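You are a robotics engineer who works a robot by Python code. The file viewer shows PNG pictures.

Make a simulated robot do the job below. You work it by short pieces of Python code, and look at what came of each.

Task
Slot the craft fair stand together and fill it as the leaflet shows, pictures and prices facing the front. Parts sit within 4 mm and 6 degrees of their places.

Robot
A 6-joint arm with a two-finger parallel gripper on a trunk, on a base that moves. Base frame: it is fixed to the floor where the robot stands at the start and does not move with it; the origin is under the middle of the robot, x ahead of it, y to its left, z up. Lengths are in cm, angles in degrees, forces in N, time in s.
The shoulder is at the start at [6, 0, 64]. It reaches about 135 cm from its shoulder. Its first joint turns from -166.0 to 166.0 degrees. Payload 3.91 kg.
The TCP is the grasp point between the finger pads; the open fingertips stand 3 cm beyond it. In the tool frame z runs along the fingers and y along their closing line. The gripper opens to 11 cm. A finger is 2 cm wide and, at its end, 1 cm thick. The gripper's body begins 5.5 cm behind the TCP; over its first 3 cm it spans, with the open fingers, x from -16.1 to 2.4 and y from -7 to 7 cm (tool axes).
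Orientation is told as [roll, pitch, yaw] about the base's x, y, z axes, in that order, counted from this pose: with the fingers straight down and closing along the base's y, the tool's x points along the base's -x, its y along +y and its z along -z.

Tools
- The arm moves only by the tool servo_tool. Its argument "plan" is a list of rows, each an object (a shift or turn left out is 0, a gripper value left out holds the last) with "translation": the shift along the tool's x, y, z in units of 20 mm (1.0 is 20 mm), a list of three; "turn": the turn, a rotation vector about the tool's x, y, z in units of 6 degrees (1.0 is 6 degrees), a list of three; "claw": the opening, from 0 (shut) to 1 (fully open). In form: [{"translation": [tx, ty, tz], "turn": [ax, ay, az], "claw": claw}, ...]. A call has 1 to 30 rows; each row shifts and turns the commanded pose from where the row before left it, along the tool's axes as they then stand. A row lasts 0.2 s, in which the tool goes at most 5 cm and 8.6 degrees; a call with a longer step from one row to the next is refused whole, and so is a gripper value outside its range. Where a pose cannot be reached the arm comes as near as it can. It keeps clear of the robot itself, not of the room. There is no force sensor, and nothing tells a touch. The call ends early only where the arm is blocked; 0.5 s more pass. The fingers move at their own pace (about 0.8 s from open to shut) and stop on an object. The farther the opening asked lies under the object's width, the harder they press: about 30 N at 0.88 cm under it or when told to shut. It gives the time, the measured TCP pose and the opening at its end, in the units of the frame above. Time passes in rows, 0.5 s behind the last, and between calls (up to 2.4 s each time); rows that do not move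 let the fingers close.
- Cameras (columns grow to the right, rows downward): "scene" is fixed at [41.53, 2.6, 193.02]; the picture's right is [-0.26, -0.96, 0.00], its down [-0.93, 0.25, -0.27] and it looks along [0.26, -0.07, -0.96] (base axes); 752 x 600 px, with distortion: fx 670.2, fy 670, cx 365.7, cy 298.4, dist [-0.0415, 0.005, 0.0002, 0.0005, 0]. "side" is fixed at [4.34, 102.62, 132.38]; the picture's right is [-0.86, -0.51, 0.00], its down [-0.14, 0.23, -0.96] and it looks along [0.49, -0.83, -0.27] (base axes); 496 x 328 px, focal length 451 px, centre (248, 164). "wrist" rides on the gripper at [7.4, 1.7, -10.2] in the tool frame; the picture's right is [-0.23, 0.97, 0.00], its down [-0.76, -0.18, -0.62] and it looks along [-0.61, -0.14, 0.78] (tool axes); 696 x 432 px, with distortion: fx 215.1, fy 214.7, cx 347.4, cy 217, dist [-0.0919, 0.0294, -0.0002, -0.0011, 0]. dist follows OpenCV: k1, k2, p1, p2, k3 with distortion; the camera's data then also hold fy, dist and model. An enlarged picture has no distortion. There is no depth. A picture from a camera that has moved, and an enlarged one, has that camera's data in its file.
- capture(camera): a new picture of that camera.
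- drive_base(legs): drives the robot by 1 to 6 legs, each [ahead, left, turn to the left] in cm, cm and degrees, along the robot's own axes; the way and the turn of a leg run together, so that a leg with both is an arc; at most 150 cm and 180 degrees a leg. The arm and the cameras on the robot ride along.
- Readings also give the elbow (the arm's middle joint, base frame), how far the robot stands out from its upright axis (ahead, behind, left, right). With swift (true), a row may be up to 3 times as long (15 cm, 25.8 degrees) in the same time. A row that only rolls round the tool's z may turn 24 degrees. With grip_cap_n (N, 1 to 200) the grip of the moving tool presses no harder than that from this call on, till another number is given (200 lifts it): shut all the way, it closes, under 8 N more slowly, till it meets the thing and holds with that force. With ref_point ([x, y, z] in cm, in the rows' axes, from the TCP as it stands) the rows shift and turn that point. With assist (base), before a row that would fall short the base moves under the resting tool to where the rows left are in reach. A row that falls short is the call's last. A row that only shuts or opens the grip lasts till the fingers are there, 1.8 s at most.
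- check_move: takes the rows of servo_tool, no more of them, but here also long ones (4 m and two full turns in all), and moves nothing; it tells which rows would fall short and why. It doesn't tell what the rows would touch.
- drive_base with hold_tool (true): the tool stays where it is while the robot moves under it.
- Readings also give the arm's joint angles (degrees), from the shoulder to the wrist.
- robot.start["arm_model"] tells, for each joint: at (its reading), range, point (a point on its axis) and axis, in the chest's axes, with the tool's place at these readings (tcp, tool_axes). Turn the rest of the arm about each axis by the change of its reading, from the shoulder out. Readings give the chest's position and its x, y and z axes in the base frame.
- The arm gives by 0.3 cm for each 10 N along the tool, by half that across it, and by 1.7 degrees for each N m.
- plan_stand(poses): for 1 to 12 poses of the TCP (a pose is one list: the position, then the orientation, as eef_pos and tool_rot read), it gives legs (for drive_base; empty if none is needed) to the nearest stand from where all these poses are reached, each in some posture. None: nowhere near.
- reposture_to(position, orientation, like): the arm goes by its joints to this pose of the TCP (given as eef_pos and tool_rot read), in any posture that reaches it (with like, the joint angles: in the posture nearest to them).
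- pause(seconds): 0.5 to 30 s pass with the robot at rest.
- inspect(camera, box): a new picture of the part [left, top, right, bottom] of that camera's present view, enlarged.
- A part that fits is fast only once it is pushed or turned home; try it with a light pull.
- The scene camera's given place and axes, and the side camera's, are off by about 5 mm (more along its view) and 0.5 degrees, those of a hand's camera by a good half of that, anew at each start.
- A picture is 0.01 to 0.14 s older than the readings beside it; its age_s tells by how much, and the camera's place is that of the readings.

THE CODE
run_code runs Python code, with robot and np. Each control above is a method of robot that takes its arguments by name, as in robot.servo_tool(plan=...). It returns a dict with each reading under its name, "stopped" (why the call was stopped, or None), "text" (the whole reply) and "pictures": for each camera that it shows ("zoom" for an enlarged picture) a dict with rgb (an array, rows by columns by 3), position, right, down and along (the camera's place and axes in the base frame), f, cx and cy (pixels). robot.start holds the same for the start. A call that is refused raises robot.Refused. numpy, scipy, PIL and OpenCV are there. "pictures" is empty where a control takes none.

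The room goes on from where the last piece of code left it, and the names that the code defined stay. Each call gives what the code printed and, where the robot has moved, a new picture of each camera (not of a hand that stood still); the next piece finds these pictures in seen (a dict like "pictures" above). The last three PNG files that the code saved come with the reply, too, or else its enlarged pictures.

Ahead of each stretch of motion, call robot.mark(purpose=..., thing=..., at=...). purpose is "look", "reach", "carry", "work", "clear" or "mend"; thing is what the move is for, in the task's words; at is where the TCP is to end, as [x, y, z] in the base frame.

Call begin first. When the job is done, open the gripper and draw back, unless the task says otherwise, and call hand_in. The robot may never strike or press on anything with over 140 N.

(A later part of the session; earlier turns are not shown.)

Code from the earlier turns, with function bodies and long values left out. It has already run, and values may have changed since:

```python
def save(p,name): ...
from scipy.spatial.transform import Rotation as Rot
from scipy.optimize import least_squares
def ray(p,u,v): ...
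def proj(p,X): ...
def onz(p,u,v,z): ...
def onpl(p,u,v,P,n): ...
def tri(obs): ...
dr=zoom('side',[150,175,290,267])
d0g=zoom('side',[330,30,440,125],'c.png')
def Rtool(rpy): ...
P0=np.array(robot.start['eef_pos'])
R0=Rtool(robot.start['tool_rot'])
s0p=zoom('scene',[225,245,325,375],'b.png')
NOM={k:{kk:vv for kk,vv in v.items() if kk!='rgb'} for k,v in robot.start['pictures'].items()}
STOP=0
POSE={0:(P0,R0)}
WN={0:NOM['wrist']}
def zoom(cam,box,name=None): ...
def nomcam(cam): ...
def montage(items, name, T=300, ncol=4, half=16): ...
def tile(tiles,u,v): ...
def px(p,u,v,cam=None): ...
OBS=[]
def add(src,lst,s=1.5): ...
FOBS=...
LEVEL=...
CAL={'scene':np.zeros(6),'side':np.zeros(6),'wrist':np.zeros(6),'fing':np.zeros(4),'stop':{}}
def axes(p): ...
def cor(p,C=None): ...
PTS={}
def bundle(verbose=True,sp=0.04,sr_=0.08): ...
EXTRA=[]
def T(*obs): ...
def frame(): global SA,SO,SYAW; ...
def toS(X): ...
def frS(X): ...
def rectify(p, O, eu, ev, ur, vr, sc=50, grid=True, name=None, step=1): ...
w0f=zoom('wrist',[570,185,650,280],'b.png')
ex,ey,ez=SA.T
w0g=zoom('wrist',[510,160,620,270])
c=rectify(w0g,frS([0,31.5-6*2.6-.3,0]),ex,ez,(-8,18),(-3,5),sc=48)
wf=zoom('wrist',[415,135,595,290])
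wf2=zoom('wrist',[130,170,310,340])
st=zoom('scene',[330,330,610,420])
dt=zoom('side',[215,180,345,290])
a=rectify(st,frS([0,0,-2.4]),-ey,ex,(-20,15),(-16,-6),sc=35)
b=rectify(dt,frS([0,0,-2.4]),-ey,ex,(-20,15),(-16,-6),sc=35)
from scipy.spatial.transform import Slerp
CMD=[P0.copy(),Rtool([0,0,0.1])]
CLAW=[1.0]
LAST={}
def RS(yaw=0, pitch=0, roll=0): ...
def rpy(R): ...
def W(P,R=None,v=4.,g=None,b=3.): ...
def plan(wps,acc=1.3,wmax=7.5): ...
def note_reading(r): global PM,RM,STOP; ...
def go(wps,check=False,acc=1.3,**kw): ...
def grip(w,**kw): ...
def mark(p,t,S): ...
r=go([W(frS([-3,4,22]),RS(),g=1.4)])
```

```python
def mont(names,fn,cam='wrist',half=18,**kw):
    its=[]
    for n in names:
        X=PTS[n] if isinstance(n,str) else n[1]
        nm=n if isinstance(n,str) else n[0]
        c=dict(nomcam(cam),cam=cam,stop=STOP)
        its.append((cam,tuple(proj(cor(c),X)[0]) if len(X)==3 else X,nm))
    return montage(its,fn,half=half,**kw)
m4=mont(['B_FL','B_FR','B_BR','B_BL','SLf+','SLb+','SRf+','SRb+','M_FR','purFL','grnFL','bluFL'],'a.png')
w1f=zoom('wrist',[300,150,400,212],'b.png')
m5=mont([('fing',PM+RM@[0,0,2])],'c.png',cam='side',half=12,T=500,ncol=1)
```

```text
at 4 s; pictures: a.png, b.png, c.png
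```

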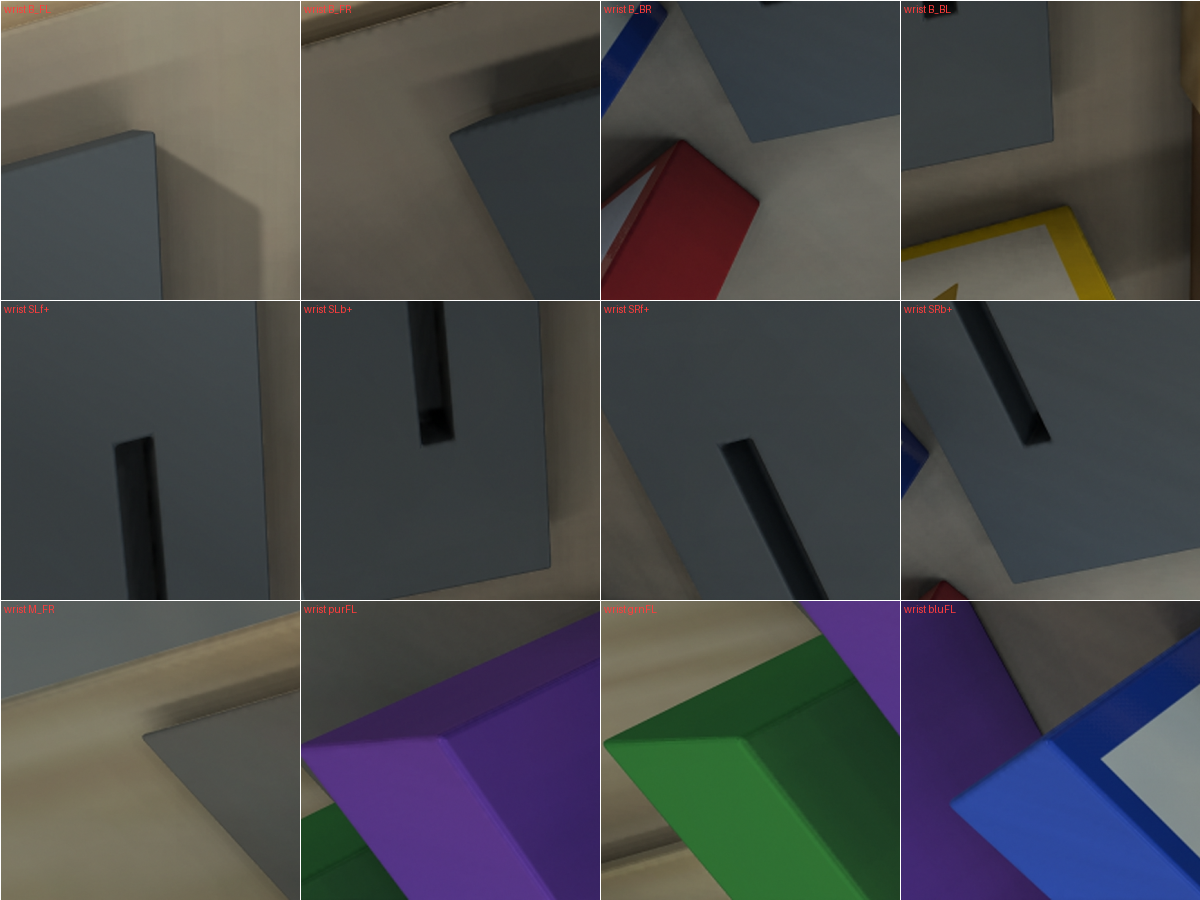

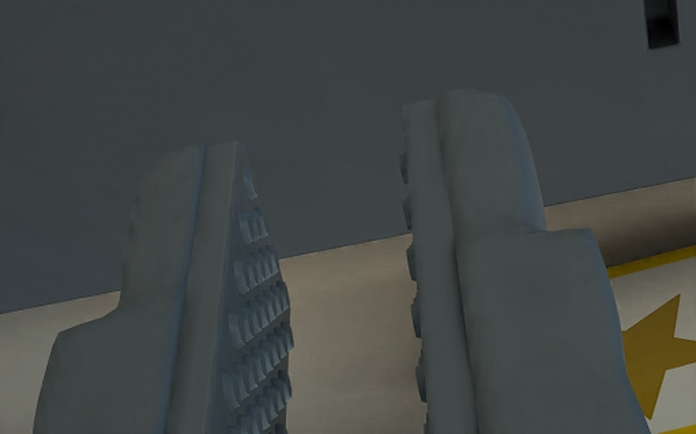

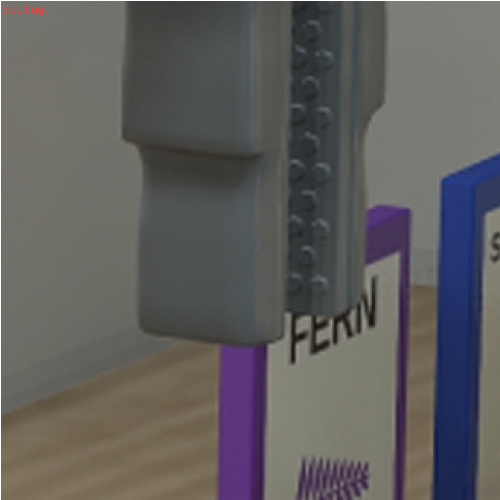

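```python
add(m4,[('B_FL',155,133),('B_FR',450,135),('B_BR',753,143),('B_BL',1054,140),('SLf+',153,436),('SLf-',114,444),('SLb+',455,439),('SLb-',421,446),('SRf+',751,438),('SRf-',719,446),('SRb+',1052,440),('SRb-',1025,446),('M_FR',142,737),('purFL',441,738),('grnFL',743,738),('grnFR',602,743),('bluFL',1048,739),('bluFR',949,804)],1.5)
FOBS+=[(w1f,403,106,1,1,0,1.4),(w1f,240,141,1,-1,0,1.4),(m5[0],285,340,1,1,0,1.4),(m5[0],333,316,1,-1,0,1.4)]
CMDS={0:(P0,R0),1:(CMD[0].copy(),CMD[1].copy())}
SX=bundle(sp=.1,sr_=.1);frame();print(SO,SYAW)
ex,ey,ez=SA.T
for n in sorted(PTS): print(n,toS(PTS[n]),SX[n])
w1p=zoom('wrist',[520,60,630,225],'a.png')
rectify(w1p,frS([0,31.2,0]),ex,ez,(-4,15),(-3,13),sc=55,name='b.png')
```

```text
cost 27.53389411668754 n 116
scene [ 0.031  0.378  0.533  0.213 -0.075 -0.324] +- [0.252 0.266 0.319 0.159 0.133 0.119]
side [ 0.053 -0.093 -0.45  -0.007  0.391  0.028] +- [0.284 0.245 0.489 0.094 0.119 0.125]
wrist [-0.093  0.303  0.425  0.227  0.118 -0.378] +- [0.033 0.123 0.161 0.148 0.103 0.113]
fing [ 0.022  0.084 -0.081 -0.003] +- [0.016 0.023 0.074 0.19 ]
stop 0 [-0.029  0.03   0.032  0.063  0.157  0.021]
stop 1 [ 0.054 -0.036 -0.025 -0.037 -0.085 -0.007]
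  big F wrist 0 357 57 [-0.566 -2.897]
  big F wrist 0 418 85 [-1.209 -2.621]
[ 65.245 -22.08   82.636] -1.876126239331934
B_BL [ 7.955 12.184 -0.   ] [0.138 0.112 0.232]
B_BR [  7.958 -12.163   0.001] [0.134 0.105 0.232]
B_FL [-7.968 12.181 -0.001] [0.109 0.1   0.23 ]
B_FR [ -7.971 -12.161   0.   ] [0.104 0.089 0.231]
M_BL [20.24  38.091 -1.78 ] [0.285 0.241 0.234]
M_BR [ 20.164 -33.779  -1.78 ] [0.187 0.167 0.234]
M_FL [-9.753 38.182 -1.78 ] [0.138 0.16  0.233]
M_FR [ -9.76  -33.752  -1.787] [0.118 0.132 0.233]
SLb+ [ 4.547 10.345  0.   ] [0.129 0.106 0.232]
SLb- [ 4.539  9.648 -0.   ] [0.129 0.105 0.232]
SLf+ [-4.542 10.332 -0.001] [0.112 0.099 0.232]
SLf- [-4.562  9.658 -0.001] [0.112 0.098 0.232]
SRb+ [ 4.551 -9.658  0.001] [0.125 0.097 0.232]
SRb- [  4.552 -10.309  -0.001] [0.125 0.098 0.232]
SRf+ [-4.538 -9.675  0.002] [0.108 0.089 0.232]
SRf- [ -4.547 -10.341  -0.   ] [0.108 0.089 0.232]
bluFL [ -3.771 -15.863   6.152] [0.103 0.091 0.224]
bluFLb [ -3.752 -15.938  -1.78 ] [0.123 0.108 0.234]
bluFR [ -3.113 -18.317   6.163] [0.105 0.095 0.224]
grnFL [ -4.286 -27.585   6.152] [0.11  0.111 0.224]
grnFR [ -4.766 -30.102   6.164] [0.112 0.115 0.224]
purFL [ -6.144 -21.83    6.154] [0.103 0.098 0.224]
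purFLb [ -6.144 -21.884  -1.773] [0.119 0.116 0.234]
purFR [ -6.54  -24.327   6.157] [0.107 0.104 0.224]
at 4 s; pictures: a.png, b.png
```

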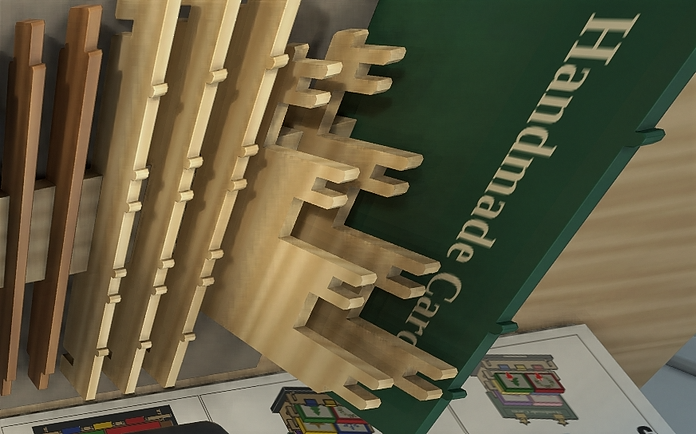

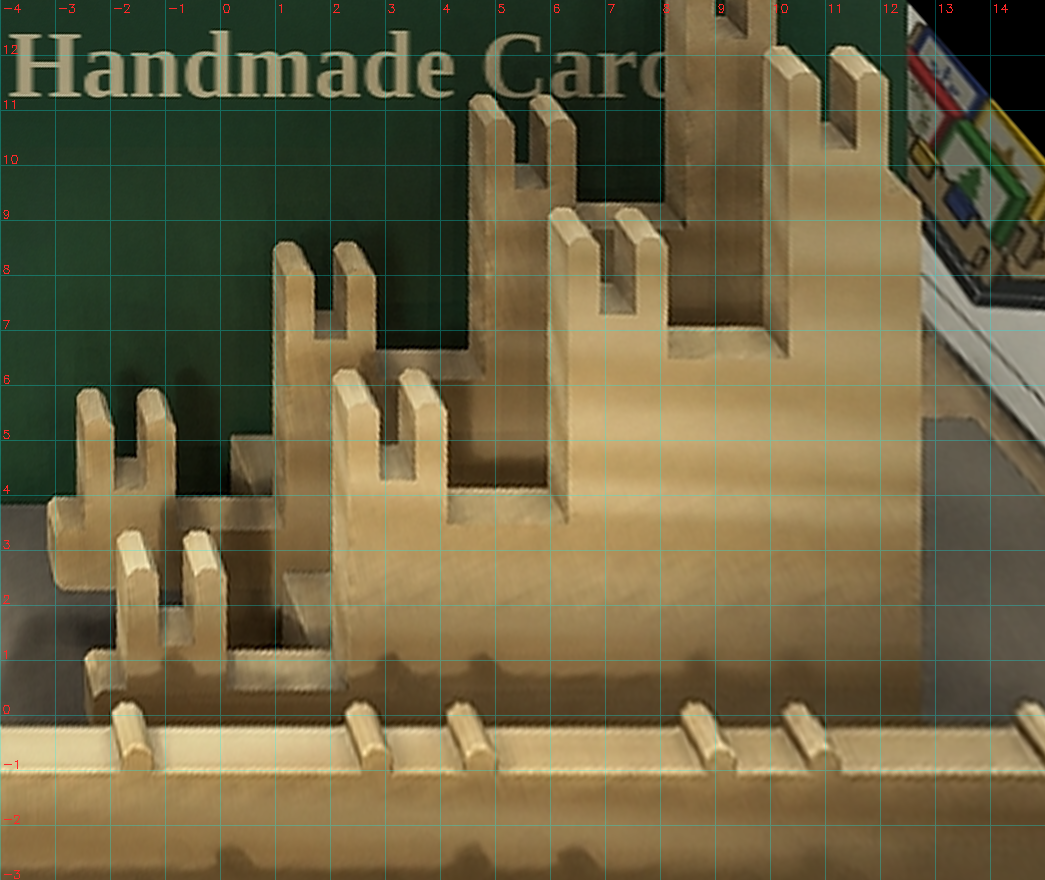

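```python
S0=dict(robot.start['pictures']['scene'],cam='scene',stop=0);D0=dict(robot.start['pictures']['side'],cam='side',stop=0)
for a,b in [((29,121),(32,149)),((309,63),(152,121)),((106,270),(83,260))]:
    X,e=T((S0,*a),(D0,*b));print(toS(X),e)
print(toS(onz(cor(S0),337,221,80.4)))
for uv in [(449,104),(513,93),(529,146),(465,158)]: print('printer',toS(onz(cor(S0),*uv,88)))
for a,b in [((436,506),(334,67)),((428,471),(324,97)),((403,377),(352,173)),((396,342),(341,200)),((369,243),(370,279)),((363,211),(357,302)),((336,106),(385,383)),((328,72),(373,403)),
 ((364,520),(398,52)),((356,486),(386,83)),((331,393),(415,160)),((323,358),(402,188)),((296,261),(432,267)),((289,228),(418,291)),((260,124),(448,373)),((252,88),(434,393))]:
    X,e=T((s0p,*a),(w1p,*b));print(toS(X),e)
```

```text
[36.584 60.412 23.696] [0.01, 0.01]
[36.518 18.58  24.204] [0.24, 0.24]
[21.673 60.292 -2.144] [0.04, 0.04]
[21.568 18.492 -2.236]
printer [35.815 -5.243  5.364]
printer [ 35.459 -16.994   5.364]
printer [ 24.687 -16.676   5.364]
printer [24.92  -5.173  5.364]
[-1.535 31.477  2.647] [0.03, 0.03]
[-0.266 31.51   2.69 ] [0.05, 0.05]
[ 2.513 31.507  5.663] [0.05, 0.05]
[ 3.77  31.506  5.713] [0.06, 0.06]
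[ 6.578 31.531  8.696] [0.07, 0.07]
[ 7.772 31.512  8.678] [0.04, 0.04]
[10.608 31.503 11.629] [0.08, 0.08]
[11.856 31.548 11.614] [0.08, 0.08]
[-1.511 34.046  2.704] [0.07, 0.07]
[-0.255 34.093  2.731] [0.07, 0.07]
[ 2.502 34.045  5.7  ] [0.05, 0.05]
[ 3.781 34.087  5.714] [0.06, 0.06]
[ 6.534 34.07   8.674] [0.05, 0.05]
[ 7.755 34.088  8.672] [0.04, 0.04]
[10.582 34.091 11.62 ] [0.05, 0.05]
[11.866 34.151 11.58 ] [0.1, 0.1]
at 4 s; pictures: none, as the robot has not moved
```

```python
r=go([W(frS([4,24,20]),RS(),b=8),W(frS([7.17,31.4,15.3]),RS())])
CMDS[STOP]=(CMD[0].copy(),CMD[1].copy())
print(r['chest position'],r['chest axes'])
w2=zoom('wrist',[270,40,470,250],'a.png')
m6=mont(['B_FL','B_BL','SLf+','SLb+','M_FL','M_BL','B_FR','B_BR'],'b.png')
```

```text
stop 2 t 7.5 S [ 7.292 31.375 15.384] meas-cmd [ 0.122 -0.025  0.084] rot [-0.1    0.1   -0.024] grip 1.38 stopped None
[6.2, -0.18, 63.95] [[1.0, 0.0, -0.0037], [0.0, 1.0, -0.0004], [0.0037, 0.0004, 1.0]]
at 8 s; pictures: scene, wrist, side, a.png, b.png
```

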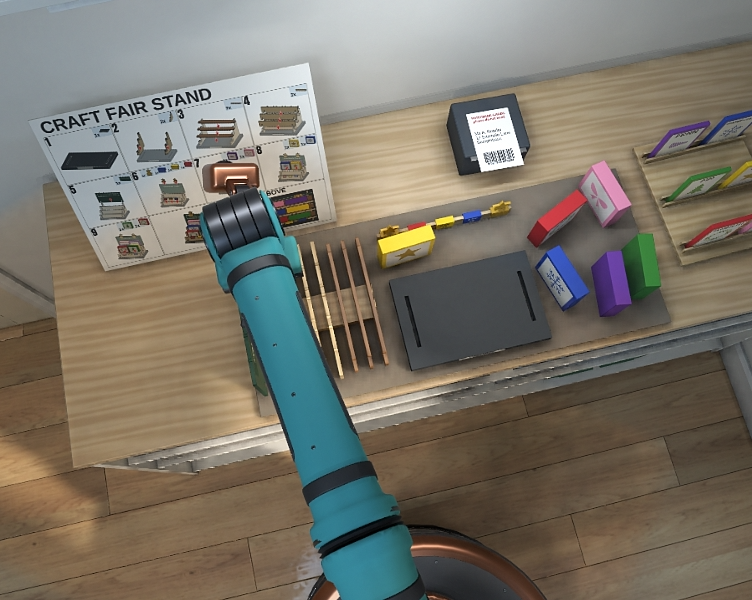

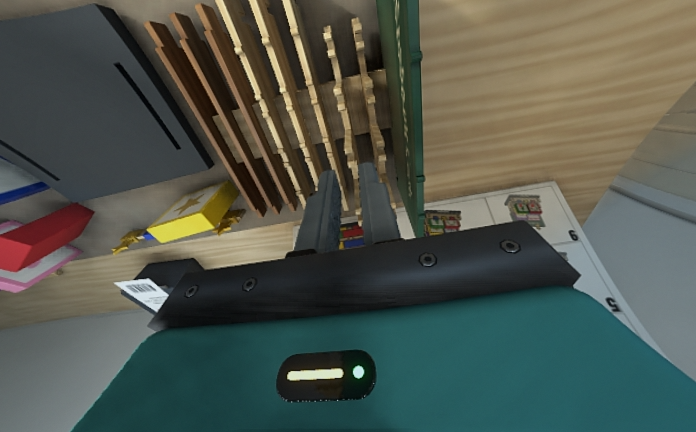

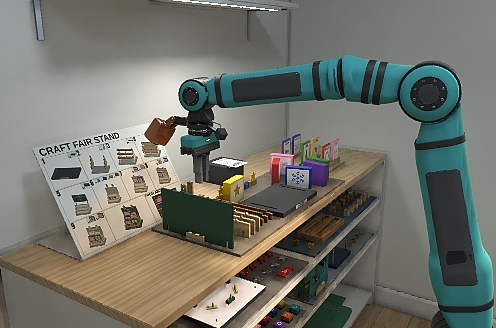

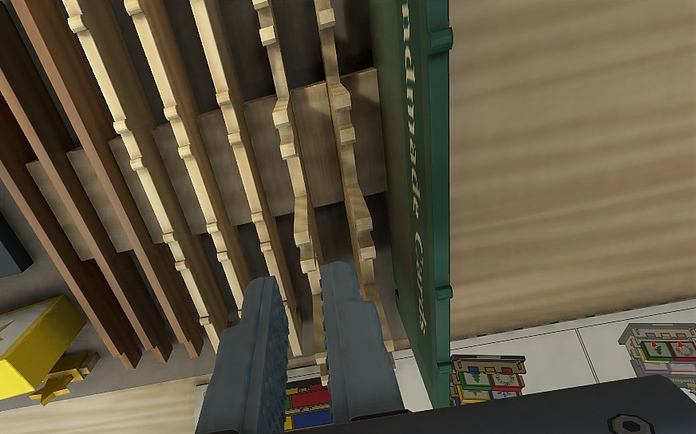

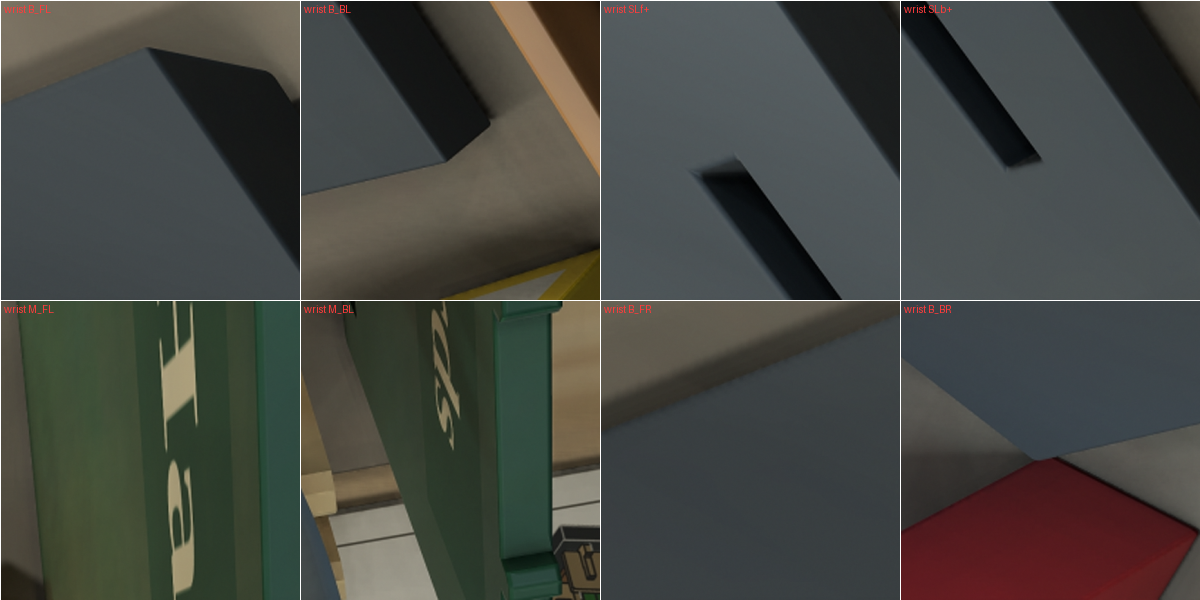

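```python
add(m6,[('B_FL',147,48),('B_BL',446,162),('SLf+',735,155),('SLf-',690,170),('SLb+',1043,160),('SLb-',1006,169),('B_BR',1039,461)],2)
SX=bundle(sp=.1,sr_=.1);frame();print(SO,SYAW);ex,ey,ez=SA.T
def true_pose(k=None):
    k=STOP if k is None else k
    P,R=POSE[k];e=CAL['stop'].get(k,np.zeros(6));return P+e[:3],Rot.from_rotvec(np.radians(e[3:])).as_matrix()@R
def report():
    for k in CMDS:
        if k in CAL['stop']:
            P,R=true_pose(k);print(k,'true-cmd',(P-CMDS[k][0])@SA,np.degrees(Rot.from_matrix(R@CMDS[k][1].T).as_rotvec())@SA,'true S',toS(P))
report()
w2a=zoom('wrist',[300,10,390,110]);w2b=zoom('wrist',[310,100,400,200])
ims=[]
for p,z,xr in [(w2a,2.7,(-2.5,1)),(w2a,5.7,(1.5,5)),(w2b,8.7,(5.5,9))]:
    ims.append(rectify(p,frS([0,0,z]),ey,-ex,(30,36),(-xr[1],-xr[0]),sc=100,step=.5))
save(np.vstack(ims),'a.png')
```

```text
cost 29.44219513211397 n 130
scene [ 0.075  0.444  0.532  0.28  -0.085 -0.293] +- [0.247 0.256 0.268 0.144 0.128 0.103]
side [ 0.028 -0.106 -0.345  0.025  0.401  0.093] +- [0.251 0.242 0.373 0.09  0.108 0.11 ]
wrist [-0.093  0.29   0.428  0.17   0.113 -0.329] +- [0.03  0.121 0.159 0.119 0.088 0.097]
fing [ 0.022  0.082 -0.083 -0.012] +- [0.016 0.022 0.074 0.189]
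stop 0 [-0.017  0.036  0.052  0.059  0.148  0.033]
stop 1 [ 0.066 -0.055  0.034 -0.054 -0.095  0.008]
stop 2 [-0.021  0.014 -0.083  0.022  0.003 -0.037]
  big F wrist 0 357 57 [-0.533 -2.953]
  big F wrist 0 418 85 [-1.244 -2.462]
[ 65.275 -22.1    82.721] -1.909541027557806
0 true-cmd [-0.018  0.036  0.052] [0.054 0.149 0.033] true S [-27.966 -21.958  30.051]
1 true-cmd [-0.028  0.221  0.16 ] [-0.151  0.003  0.054] true S [-2.98   4.178 22.073]
2 true-cmd [ 0.1   -0.011  0.001] [-0.078  0.104 -0.061] true S [ 7.221 31.412 15.216]
at 8 s; pictures: a.png
```

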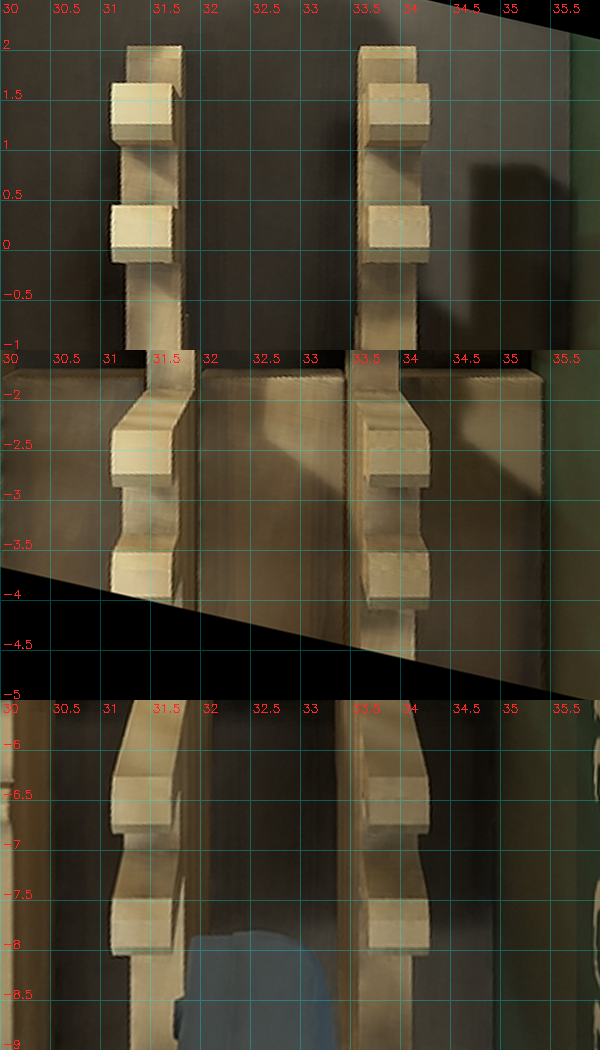

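```python
OFF=np.zeros(3) # true - commanded, stand axes
def C(dS): return CMD[0]+SA@np.array(dS,float)
r=go([W(C([-0.05,0,8.9-15.22]),v=2.5)])
CMDS[STOP]=(CMD[0].copy(),CMD[1].copy())
r=grip(0)
CMDS[STOP]=(CMD[0].copy(),CMD[1].copy())
w3=zoom('wrist',[270,0,430,220],'a.png')
```

```text
stop 3 t 9.1 S [ 7.137 31.275  9.149] meas-cmd [ 0.066 -0.148  0.254] rot [-0.1    0.1   -0.024] grip 1.38 stopped None
stop 4 t 9.7 S [ 7.033 31.392  9.019] meas-cmd [-0.038 -0.032  0.124] rot [-0.2    0.1   -0.024] grip 0.56 stopped None
at 10 s; pictures: scene, wrist, side, a.png
```

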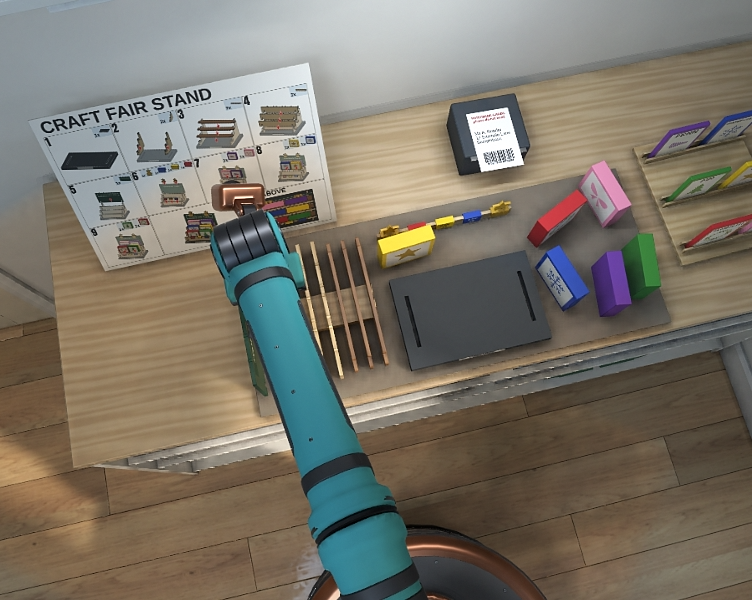

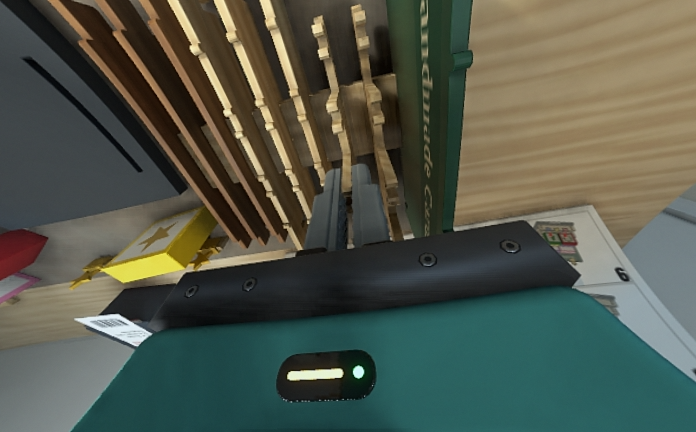

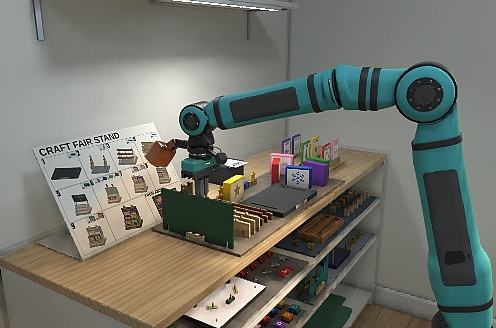

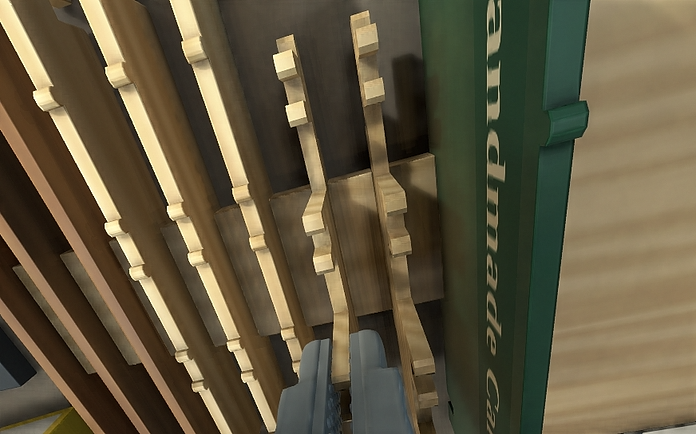

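```python
print(toS(CMD[0]))
mark('carry','side panel',[2,-10,9.5])
c=toS(CMD[0])
r=go([W(C([0,0,2.5]),v=1.5,b=0),W(C([0,0,7.5]),b=2.5),W(frS([1.9,18,16.5]),b=5),W(frS([1.9,-10.1,15.5]),b=3),W(frS([1.9,-10.1,11.4]),v=2)])
CMDS[STOP]=(CMD[0].copy(),CMD[1].copy())
w4=zoom('wrist',[290,10,390,170],'a.png')
m7=mont([('p',frS([0,-10,4]))],'b.png',cam='side',half=32,T=800,ncol=1)
m8=mont(['B_FR','B_BR','B_BL','B_FL','SLf+','SLb+','SRf+','bluFL'],'c.png')
```

```text
[ 7.071 31.424  8.895]
stop 5 t 14.7 S [  1.931 -10.041  11.629] meas-cmd [0.031 0.059 0.229] rot [-0.1    0.2   -0.024] grip 0.56 stopped None
at 15 s; pictures: scene, wrist, side, a.png, b.png, c.png
```

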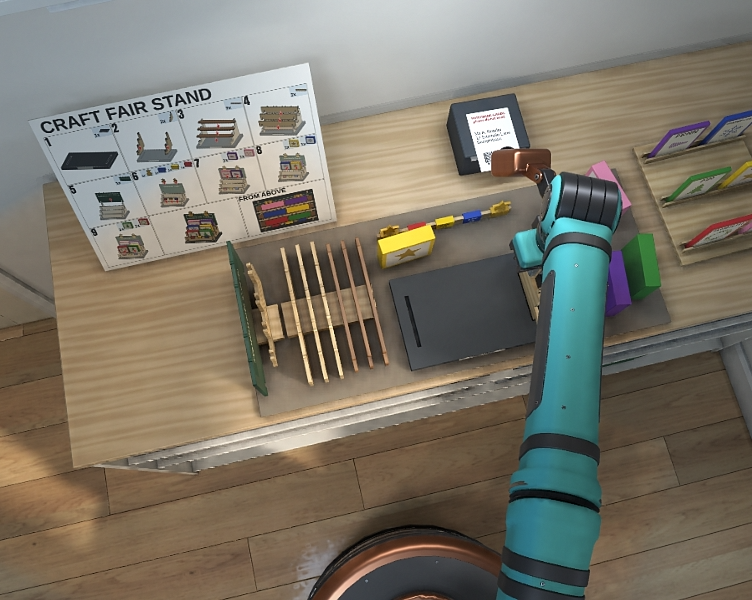

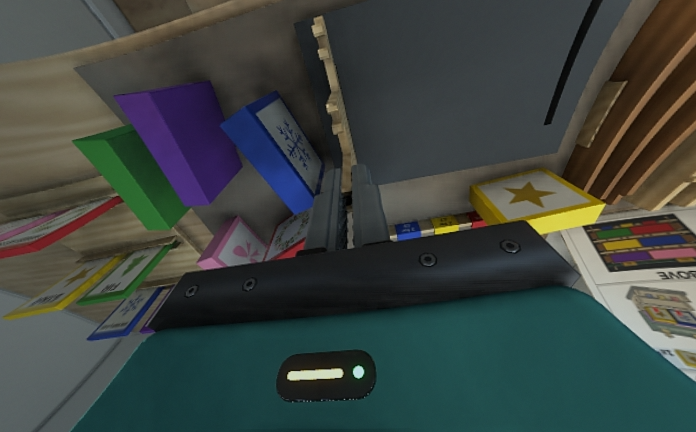

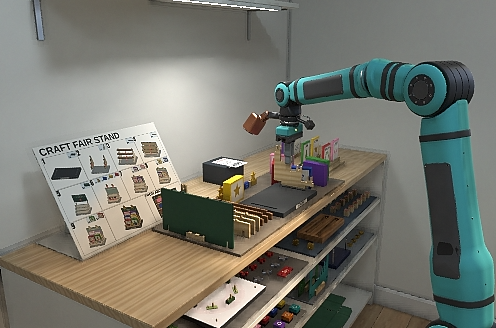

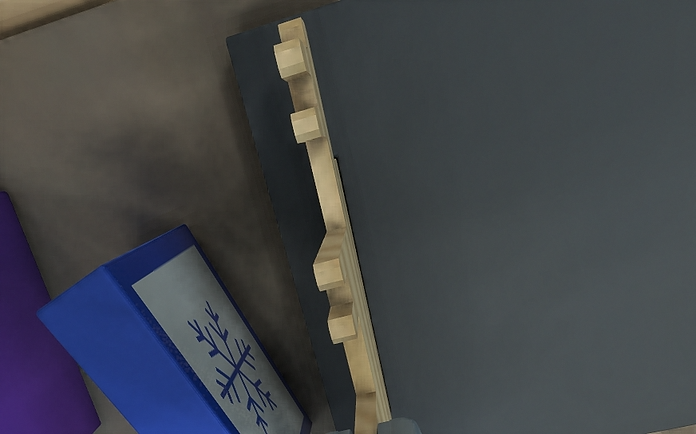

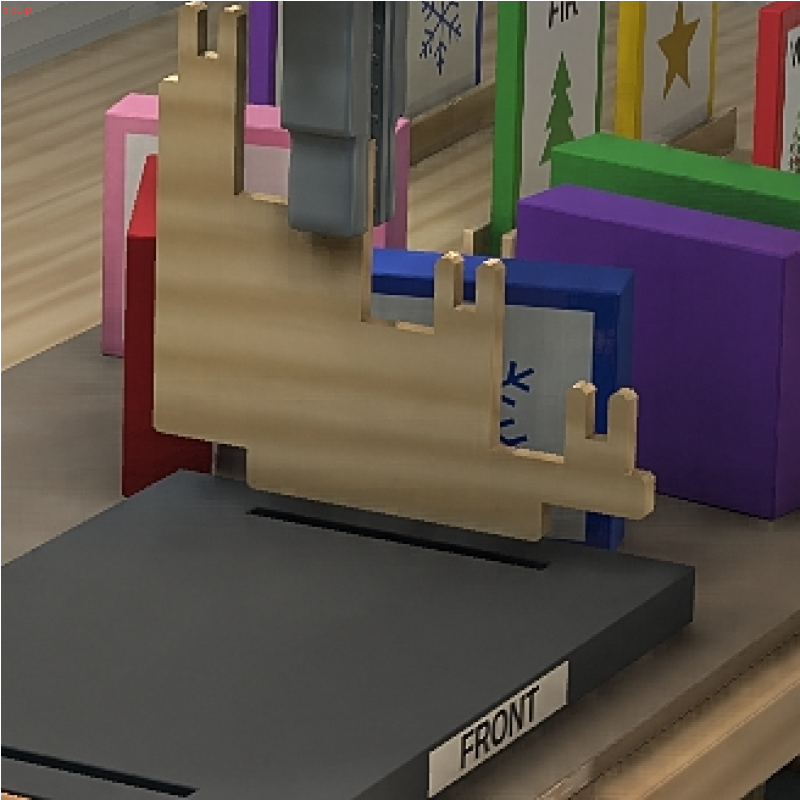

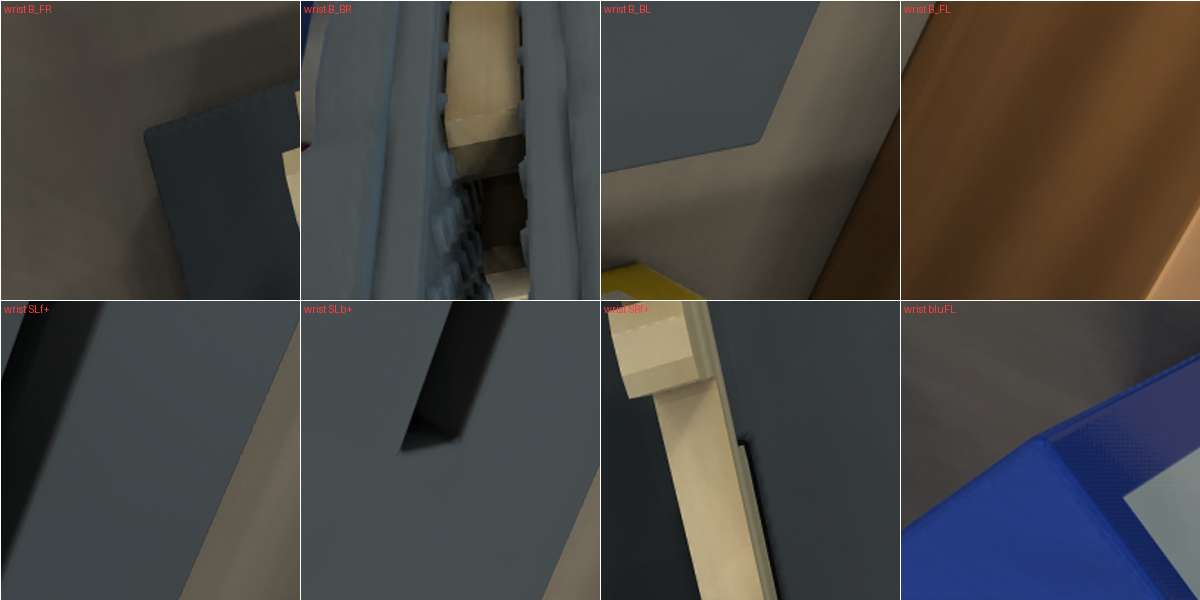

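```python
add(m8,[('B_FR',142,131),('B_BL',761,143),('SLb+',462,438),('SLb-',398,454),('SRf+',749,437),('bluFL',1044,441)],2)
import inspect as _i
def bundle(verbose=True,sp=0.1,sr_=0.1,sc=0.06,scr=0.1):
    names=sorted(set(o[0] for o in OBS));stops=sorted(set(o[1]['stop'] for o in OBS if o[1]['cam']=='wrist')|set(o[0]['stop'] for o in FOBS))
    for n in names:
        if n not in PTS:
            ob=[(cor(o[1]),o[2],o[3]) for o in OBS if o[0]==n]
            PTS[n]=tri(ob)[0] if len(ob)>1 else onz(*ob[0],82.)
    x0=np.concatenate([CAL['scene'],CAL['side'],CAL['wrist'],CAL['fing'],CAL.get('off',np.zeros(6))]+[CAL['stop'].get(s,np.zeros(6)) for s in stops]+[PTS[n] for n in names])
    def unp(x):
        C={'scene':x[:6],'side':x[6:12],'wrist':x[12:18],'fing':x[18:22],'off':x[22:28],'stop':{s:x[28+6*i:34+6*i] for i,s in enumerate(stops)}}
        k=28+6*len(stops);return C,{n:x[k+3*i:k+3*i+3] for i,n in enumerate(names)}
    dm={k:np.r_[POSE[k][0]-CMDS[k][0],np.degrees(Rot.from_matrix(POSE[k][1]@CMDS[k][1].T).as_rotvec())] for k in CMDS}
    def res(x,det=False):
        C,X=unp(x);r=[];cache={}
        def cc(p):
            if id(p) not in cache: cache[id(p)]=cor(p,C)
            return cache[id(p)]
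        for n,p,u,v,s in OBS: r.append((proj(cc(p),X[n])[0]-(u,v))/s)
        f=C['fing']
        for p,u,v,sx,sy,out,op in FOBS:
            P,R=POSE[p['stop']];Y=R@np.array([sx*(1+f[0]),sy*(op/2+f[1]+out*(1+f[2])),3+f[3]])
            if p['cam']=='wrist': q=cor(p,{'wrist':C['wrist'],'stop':{}});Y=P+Y
            else:
                q=cc(p);e=C['stop'][p['stop']];Y=P+e[:3]+Rot.from_rotvec(np.radians(e[3:])).as_matrix()@Y
            r.append((proj(q,Y)[0]-(u,v))/max(2,p['f']*0.04/np.linalg.norm(Y-q['position'])))
        if det: return r
        for g,l in LEVEL.items():
            z=np.array([X[n][2] for n in l if n in X]);r.append((z-z.mean())/0.02)
        r+= [C['scene']/[.4,.4,.8,.4,.4,.4],C['side']/[.4,.4,.8,.4,.4,.4],C['wrist']/[.25,.25,.4,.25,.25,.25],f/[.05,.1,.1,.25]]
        for s in stops: r.append(C['stop'][s]/([sp]*3+[sr_]*3))
        for k in CMDS:
            if k in stops: r.append((dm[k]+C['stop'][k]-C['off'])/([sc]*3+[scr]*3))
            else: r.append((dm[k]-C['off'])/([.12]*3+[.15]*3))
        for fn in EXTRA: r.append(np.atleast_1d(fn(X)))
        return np.concatenate(r)
    s=least_squares(res,x0,loss='soft_l1',f_scale=2)
    C,X=unp(s.x);CAL.update(C);PTS.update(X)
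    sd=np.sqrt(np.diag(np.linalg.inv(s.jac.T@s.jac)));SC,SX=unp(sd)
    if verbose:
        print('cost',s.cost,'n',len(s.fun)-len(s.x))
        for k in ('scene','side','wrist','fing','off'): print(k,CAL[k],'+-',SC[k])
        r=res(s.x,True)
        for o,e in zip(OBS+[('F',)+f for f in FOBS],r):
            if np.abs(e).max()>2.5: print('  big',o[0],o[1]['cam'],o[1]['stop'],o[2],o[3],e)
    return SX
EXTRA=[lambda X:(np.linalg.norm(np.mean([X['SL'+k]-X['SR'+k] for k in ('f+','f-','b+','b-')],0))-20.0)/0.015]
SX=bundle();frame();print(SO,SYAW);ex,ey,ez=SA.T;report()
w5=zoom('wrist',[305,50,375,170])
a=rectify(w5,frS([0,0,0]),ey,-ex,(-11,-9),(-4,5.5),sc=110,step=.5)
b=rectify(w5,frS([0,0,.8]),ey,-ex,(-11,-9),(-4,5.5),sc=110,step=.5)
save(np.hstack([a,b]),'a.png')
rectify(m7[0],frS([0,-9.7,0]),-ex,ez,(-9,9),(-1,15),sc=60,name='b.png')
```

```text
cost 42.569861653769905 n 173
scene [ 0.079  0.376  0.515  0.223 -0.067 -0.317] +- [0.241 0.235 0.221 0.127 0.124 0.078]
side [ 0.102 -0.18  -0.428 -0.012  0.386  0.038] +- [0.217 0.241 0.281 0.086 0.092 0.094]
wrist [-0.103  0.288  0.439  0.213  0.15  -0.325] +- [0.026 0.121 0.158 0.101 0.069 0.074]
fing [ 0.023  0.085 -0.1    0.02 ] +- [0.016 0.021 0.074 0.188]
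off [ 0.018  0.016  0.137 -0.089  0.117 -0.006] +- [0.051 0.053 0.052 0.06  0.062 0.059]
  big F wrist 0 357 57 [-0.63  -3.042]
  big F wrist 0 418 85 [-1.215 -2.581]
[ 65.227 -22.135  82.702] -1.8979870091707849
0 true-cmd [-0.036  0.007  0.106] [-0.017  0.183  0.019] true S [-27.941 -21.944  30.124]
1 true-cmd [-0.036  0.159  0.187] [-0.129  0.082  0.059] true S [-2.941  4.154 22.118]
2 true-cmd [ 0.051 -0.003  0.064] [-0.073  0.088 -0.051] true S [ 7.224 31.456 15.297]
5 true-cmd [0.1   0.001 0.159] [-0.099  0.118 -0.034] true S [  2.044 -10.062  11.578]
at 15 s; pictures: a.png, b.png
```

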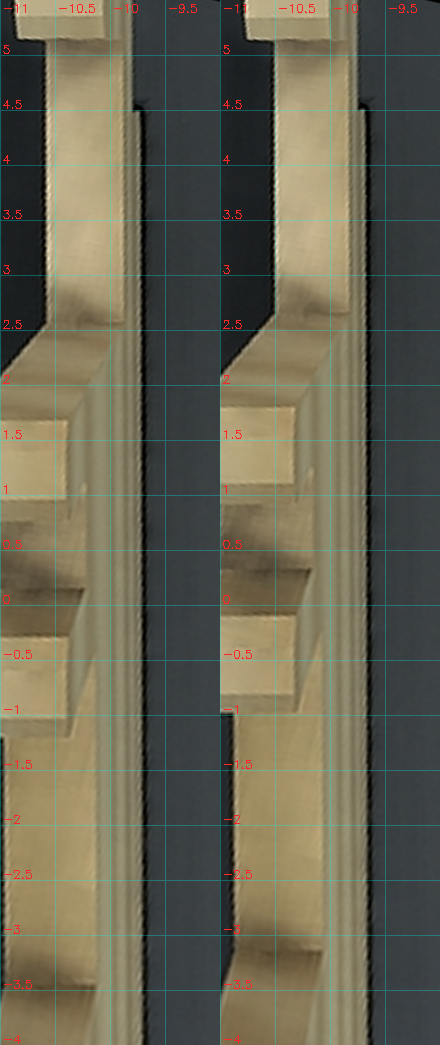

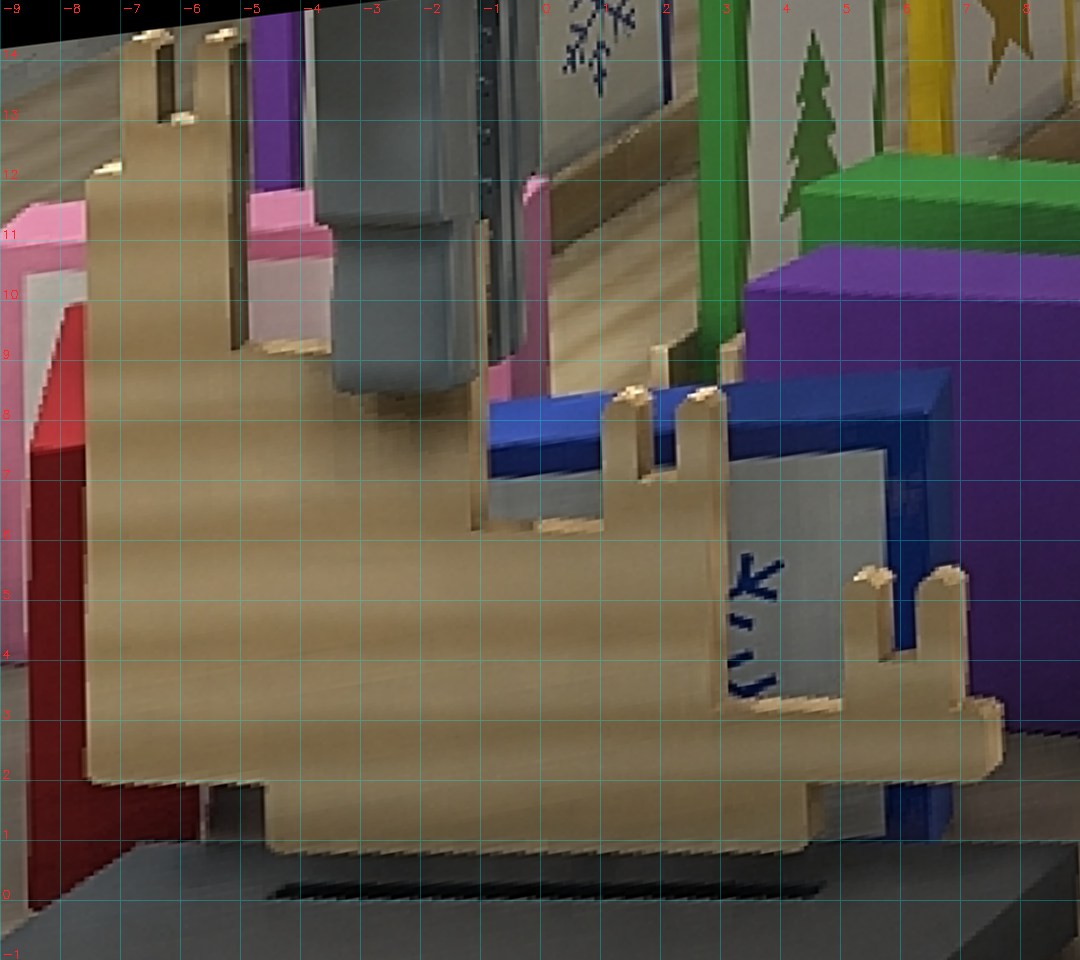

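```python
r=go([W(C([-0.01,-0.03,-0.4]),v=.6,b=0),W(C([-0.01,-0.03,-1.25]),v=.4)])
def sideview(y,ur,vr,name,sc=60,ctr=None,half=32,step=1):
    c=frS([-(ur[0]+ur[1])/2,y,(vr[0]+vr[1])/2])
    p=mont([('p',c)],'/tmp/x.png',cam='side',half=half,T=800,ncol=1)[0]
    rectify(p,frS([0,y,0]),-ex,ez,ur,vr,sc=sc,name=name,step=step);return p
p=sideview(-9.7,(-9,9),(-1,14),'a.png')
w6=zoom('wrist',[290,10,390,170],'b.png')
```

```text
stop 6 t 15.7 S [ 2.034 -9.973 10.428] meas-cmd [0.1   0.121 0.259] rot [-0.1    0.1   -0.024] grip 0.56 stopped None
at 16 s; pictures: scene, wrist, side, x.png, a.png, b.png
```

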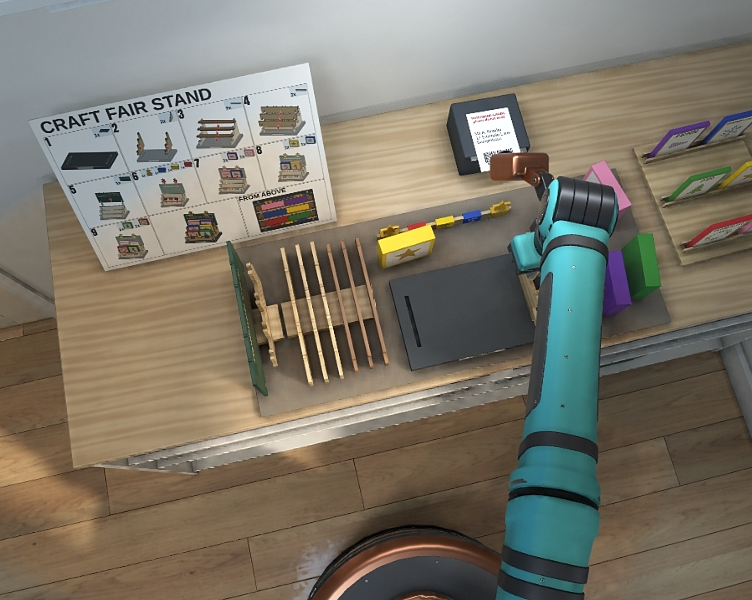

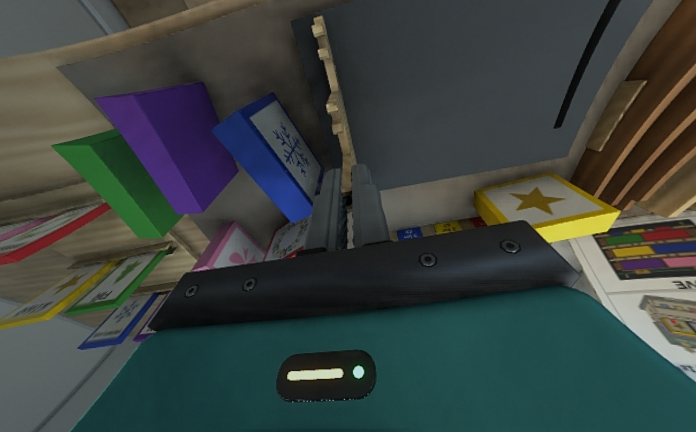

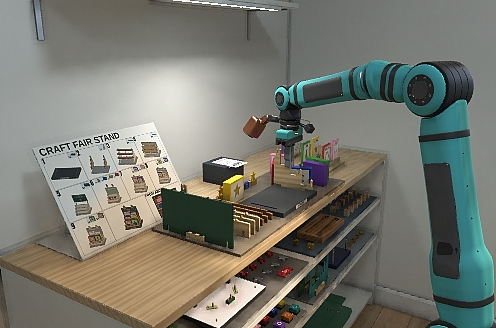

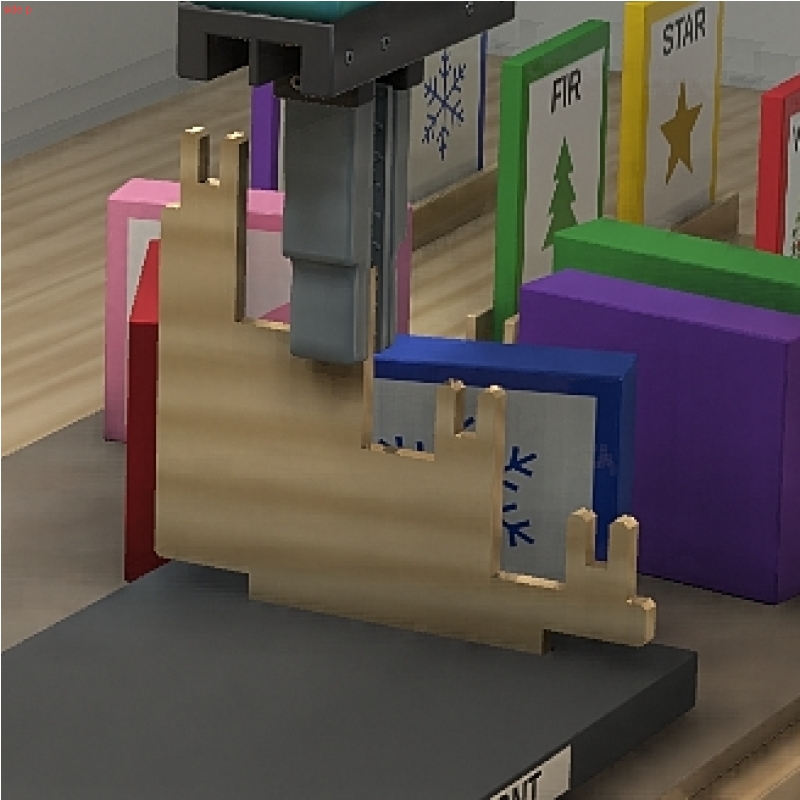

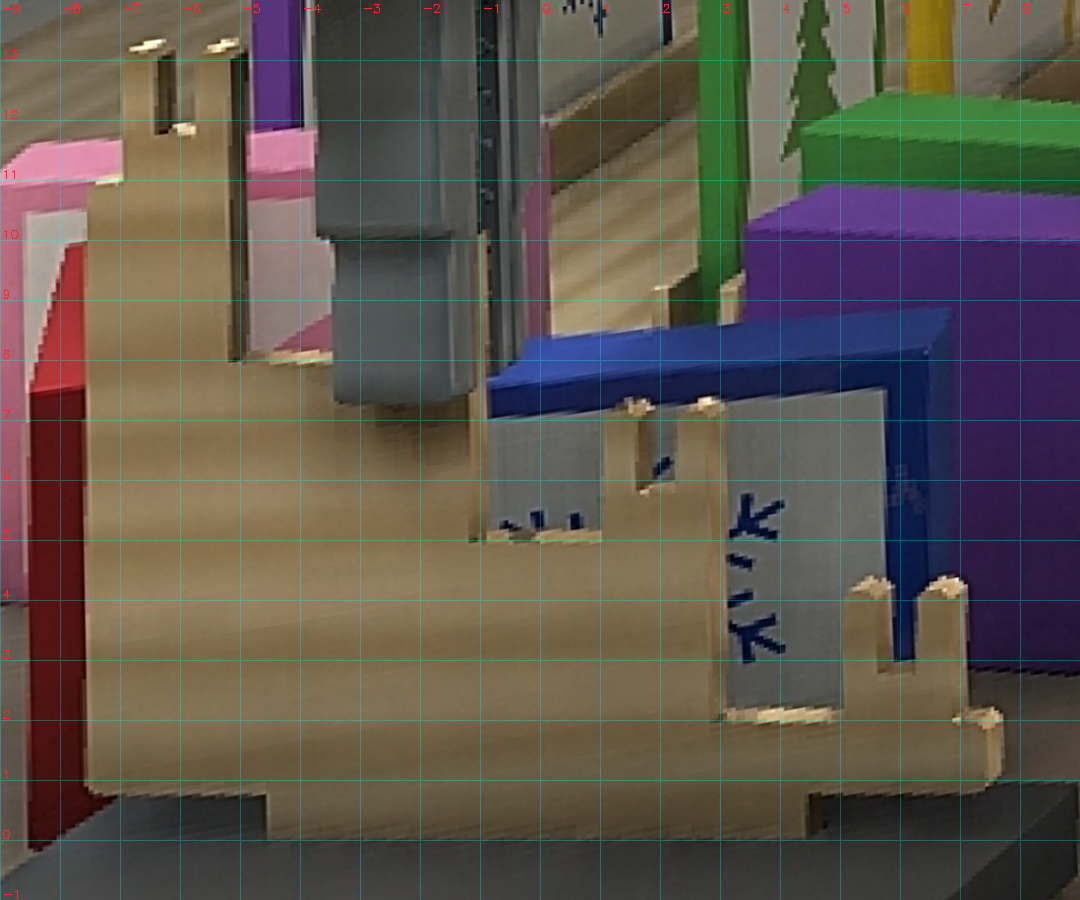

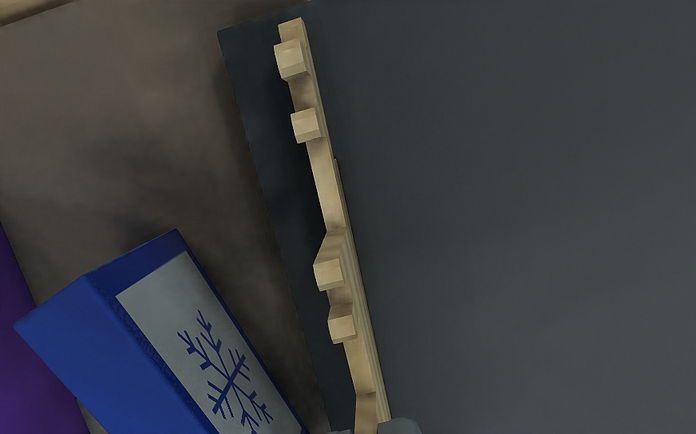

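```python
def sideview(y,ur,vr,name,sc=60,half=32,step=1):
    c=frS([-(ur[0]+ur[1])/2,y,(vr[0]+vr[1])/2])
    uv=proj(cor(dict(NOM['side'],cam='side',stop=0)),c)[0]
    p=zoom('side',[uv[0]-half*1.5,uv[1]-half,uv[0]+half*1.5,uv[1]+half])
    rectify(p,frS([0,y,0]),-ex,ez,ur,vr,sc=sc,name=name,step=step);return p
mark('work','side panel',[2,-10,9.6])
r=go([W(C([0,0,-1.25]),v=.4)])
p=sideview(-9.7,(-9,9),(-1,14),'a.png',half=28)
w7=zoom('wrist',[290,10,390,170],'b.png')
```

```text
stop 7 t 16.7 S [ 1.903 -9.947  9.698] meas-cmd [-0.031  0.146  0.779] rot [-0.3    0.1    0.076] grip 0.56 stopped None
at 17 s; pictures: scene, wrist, side, a.png, b.png
```

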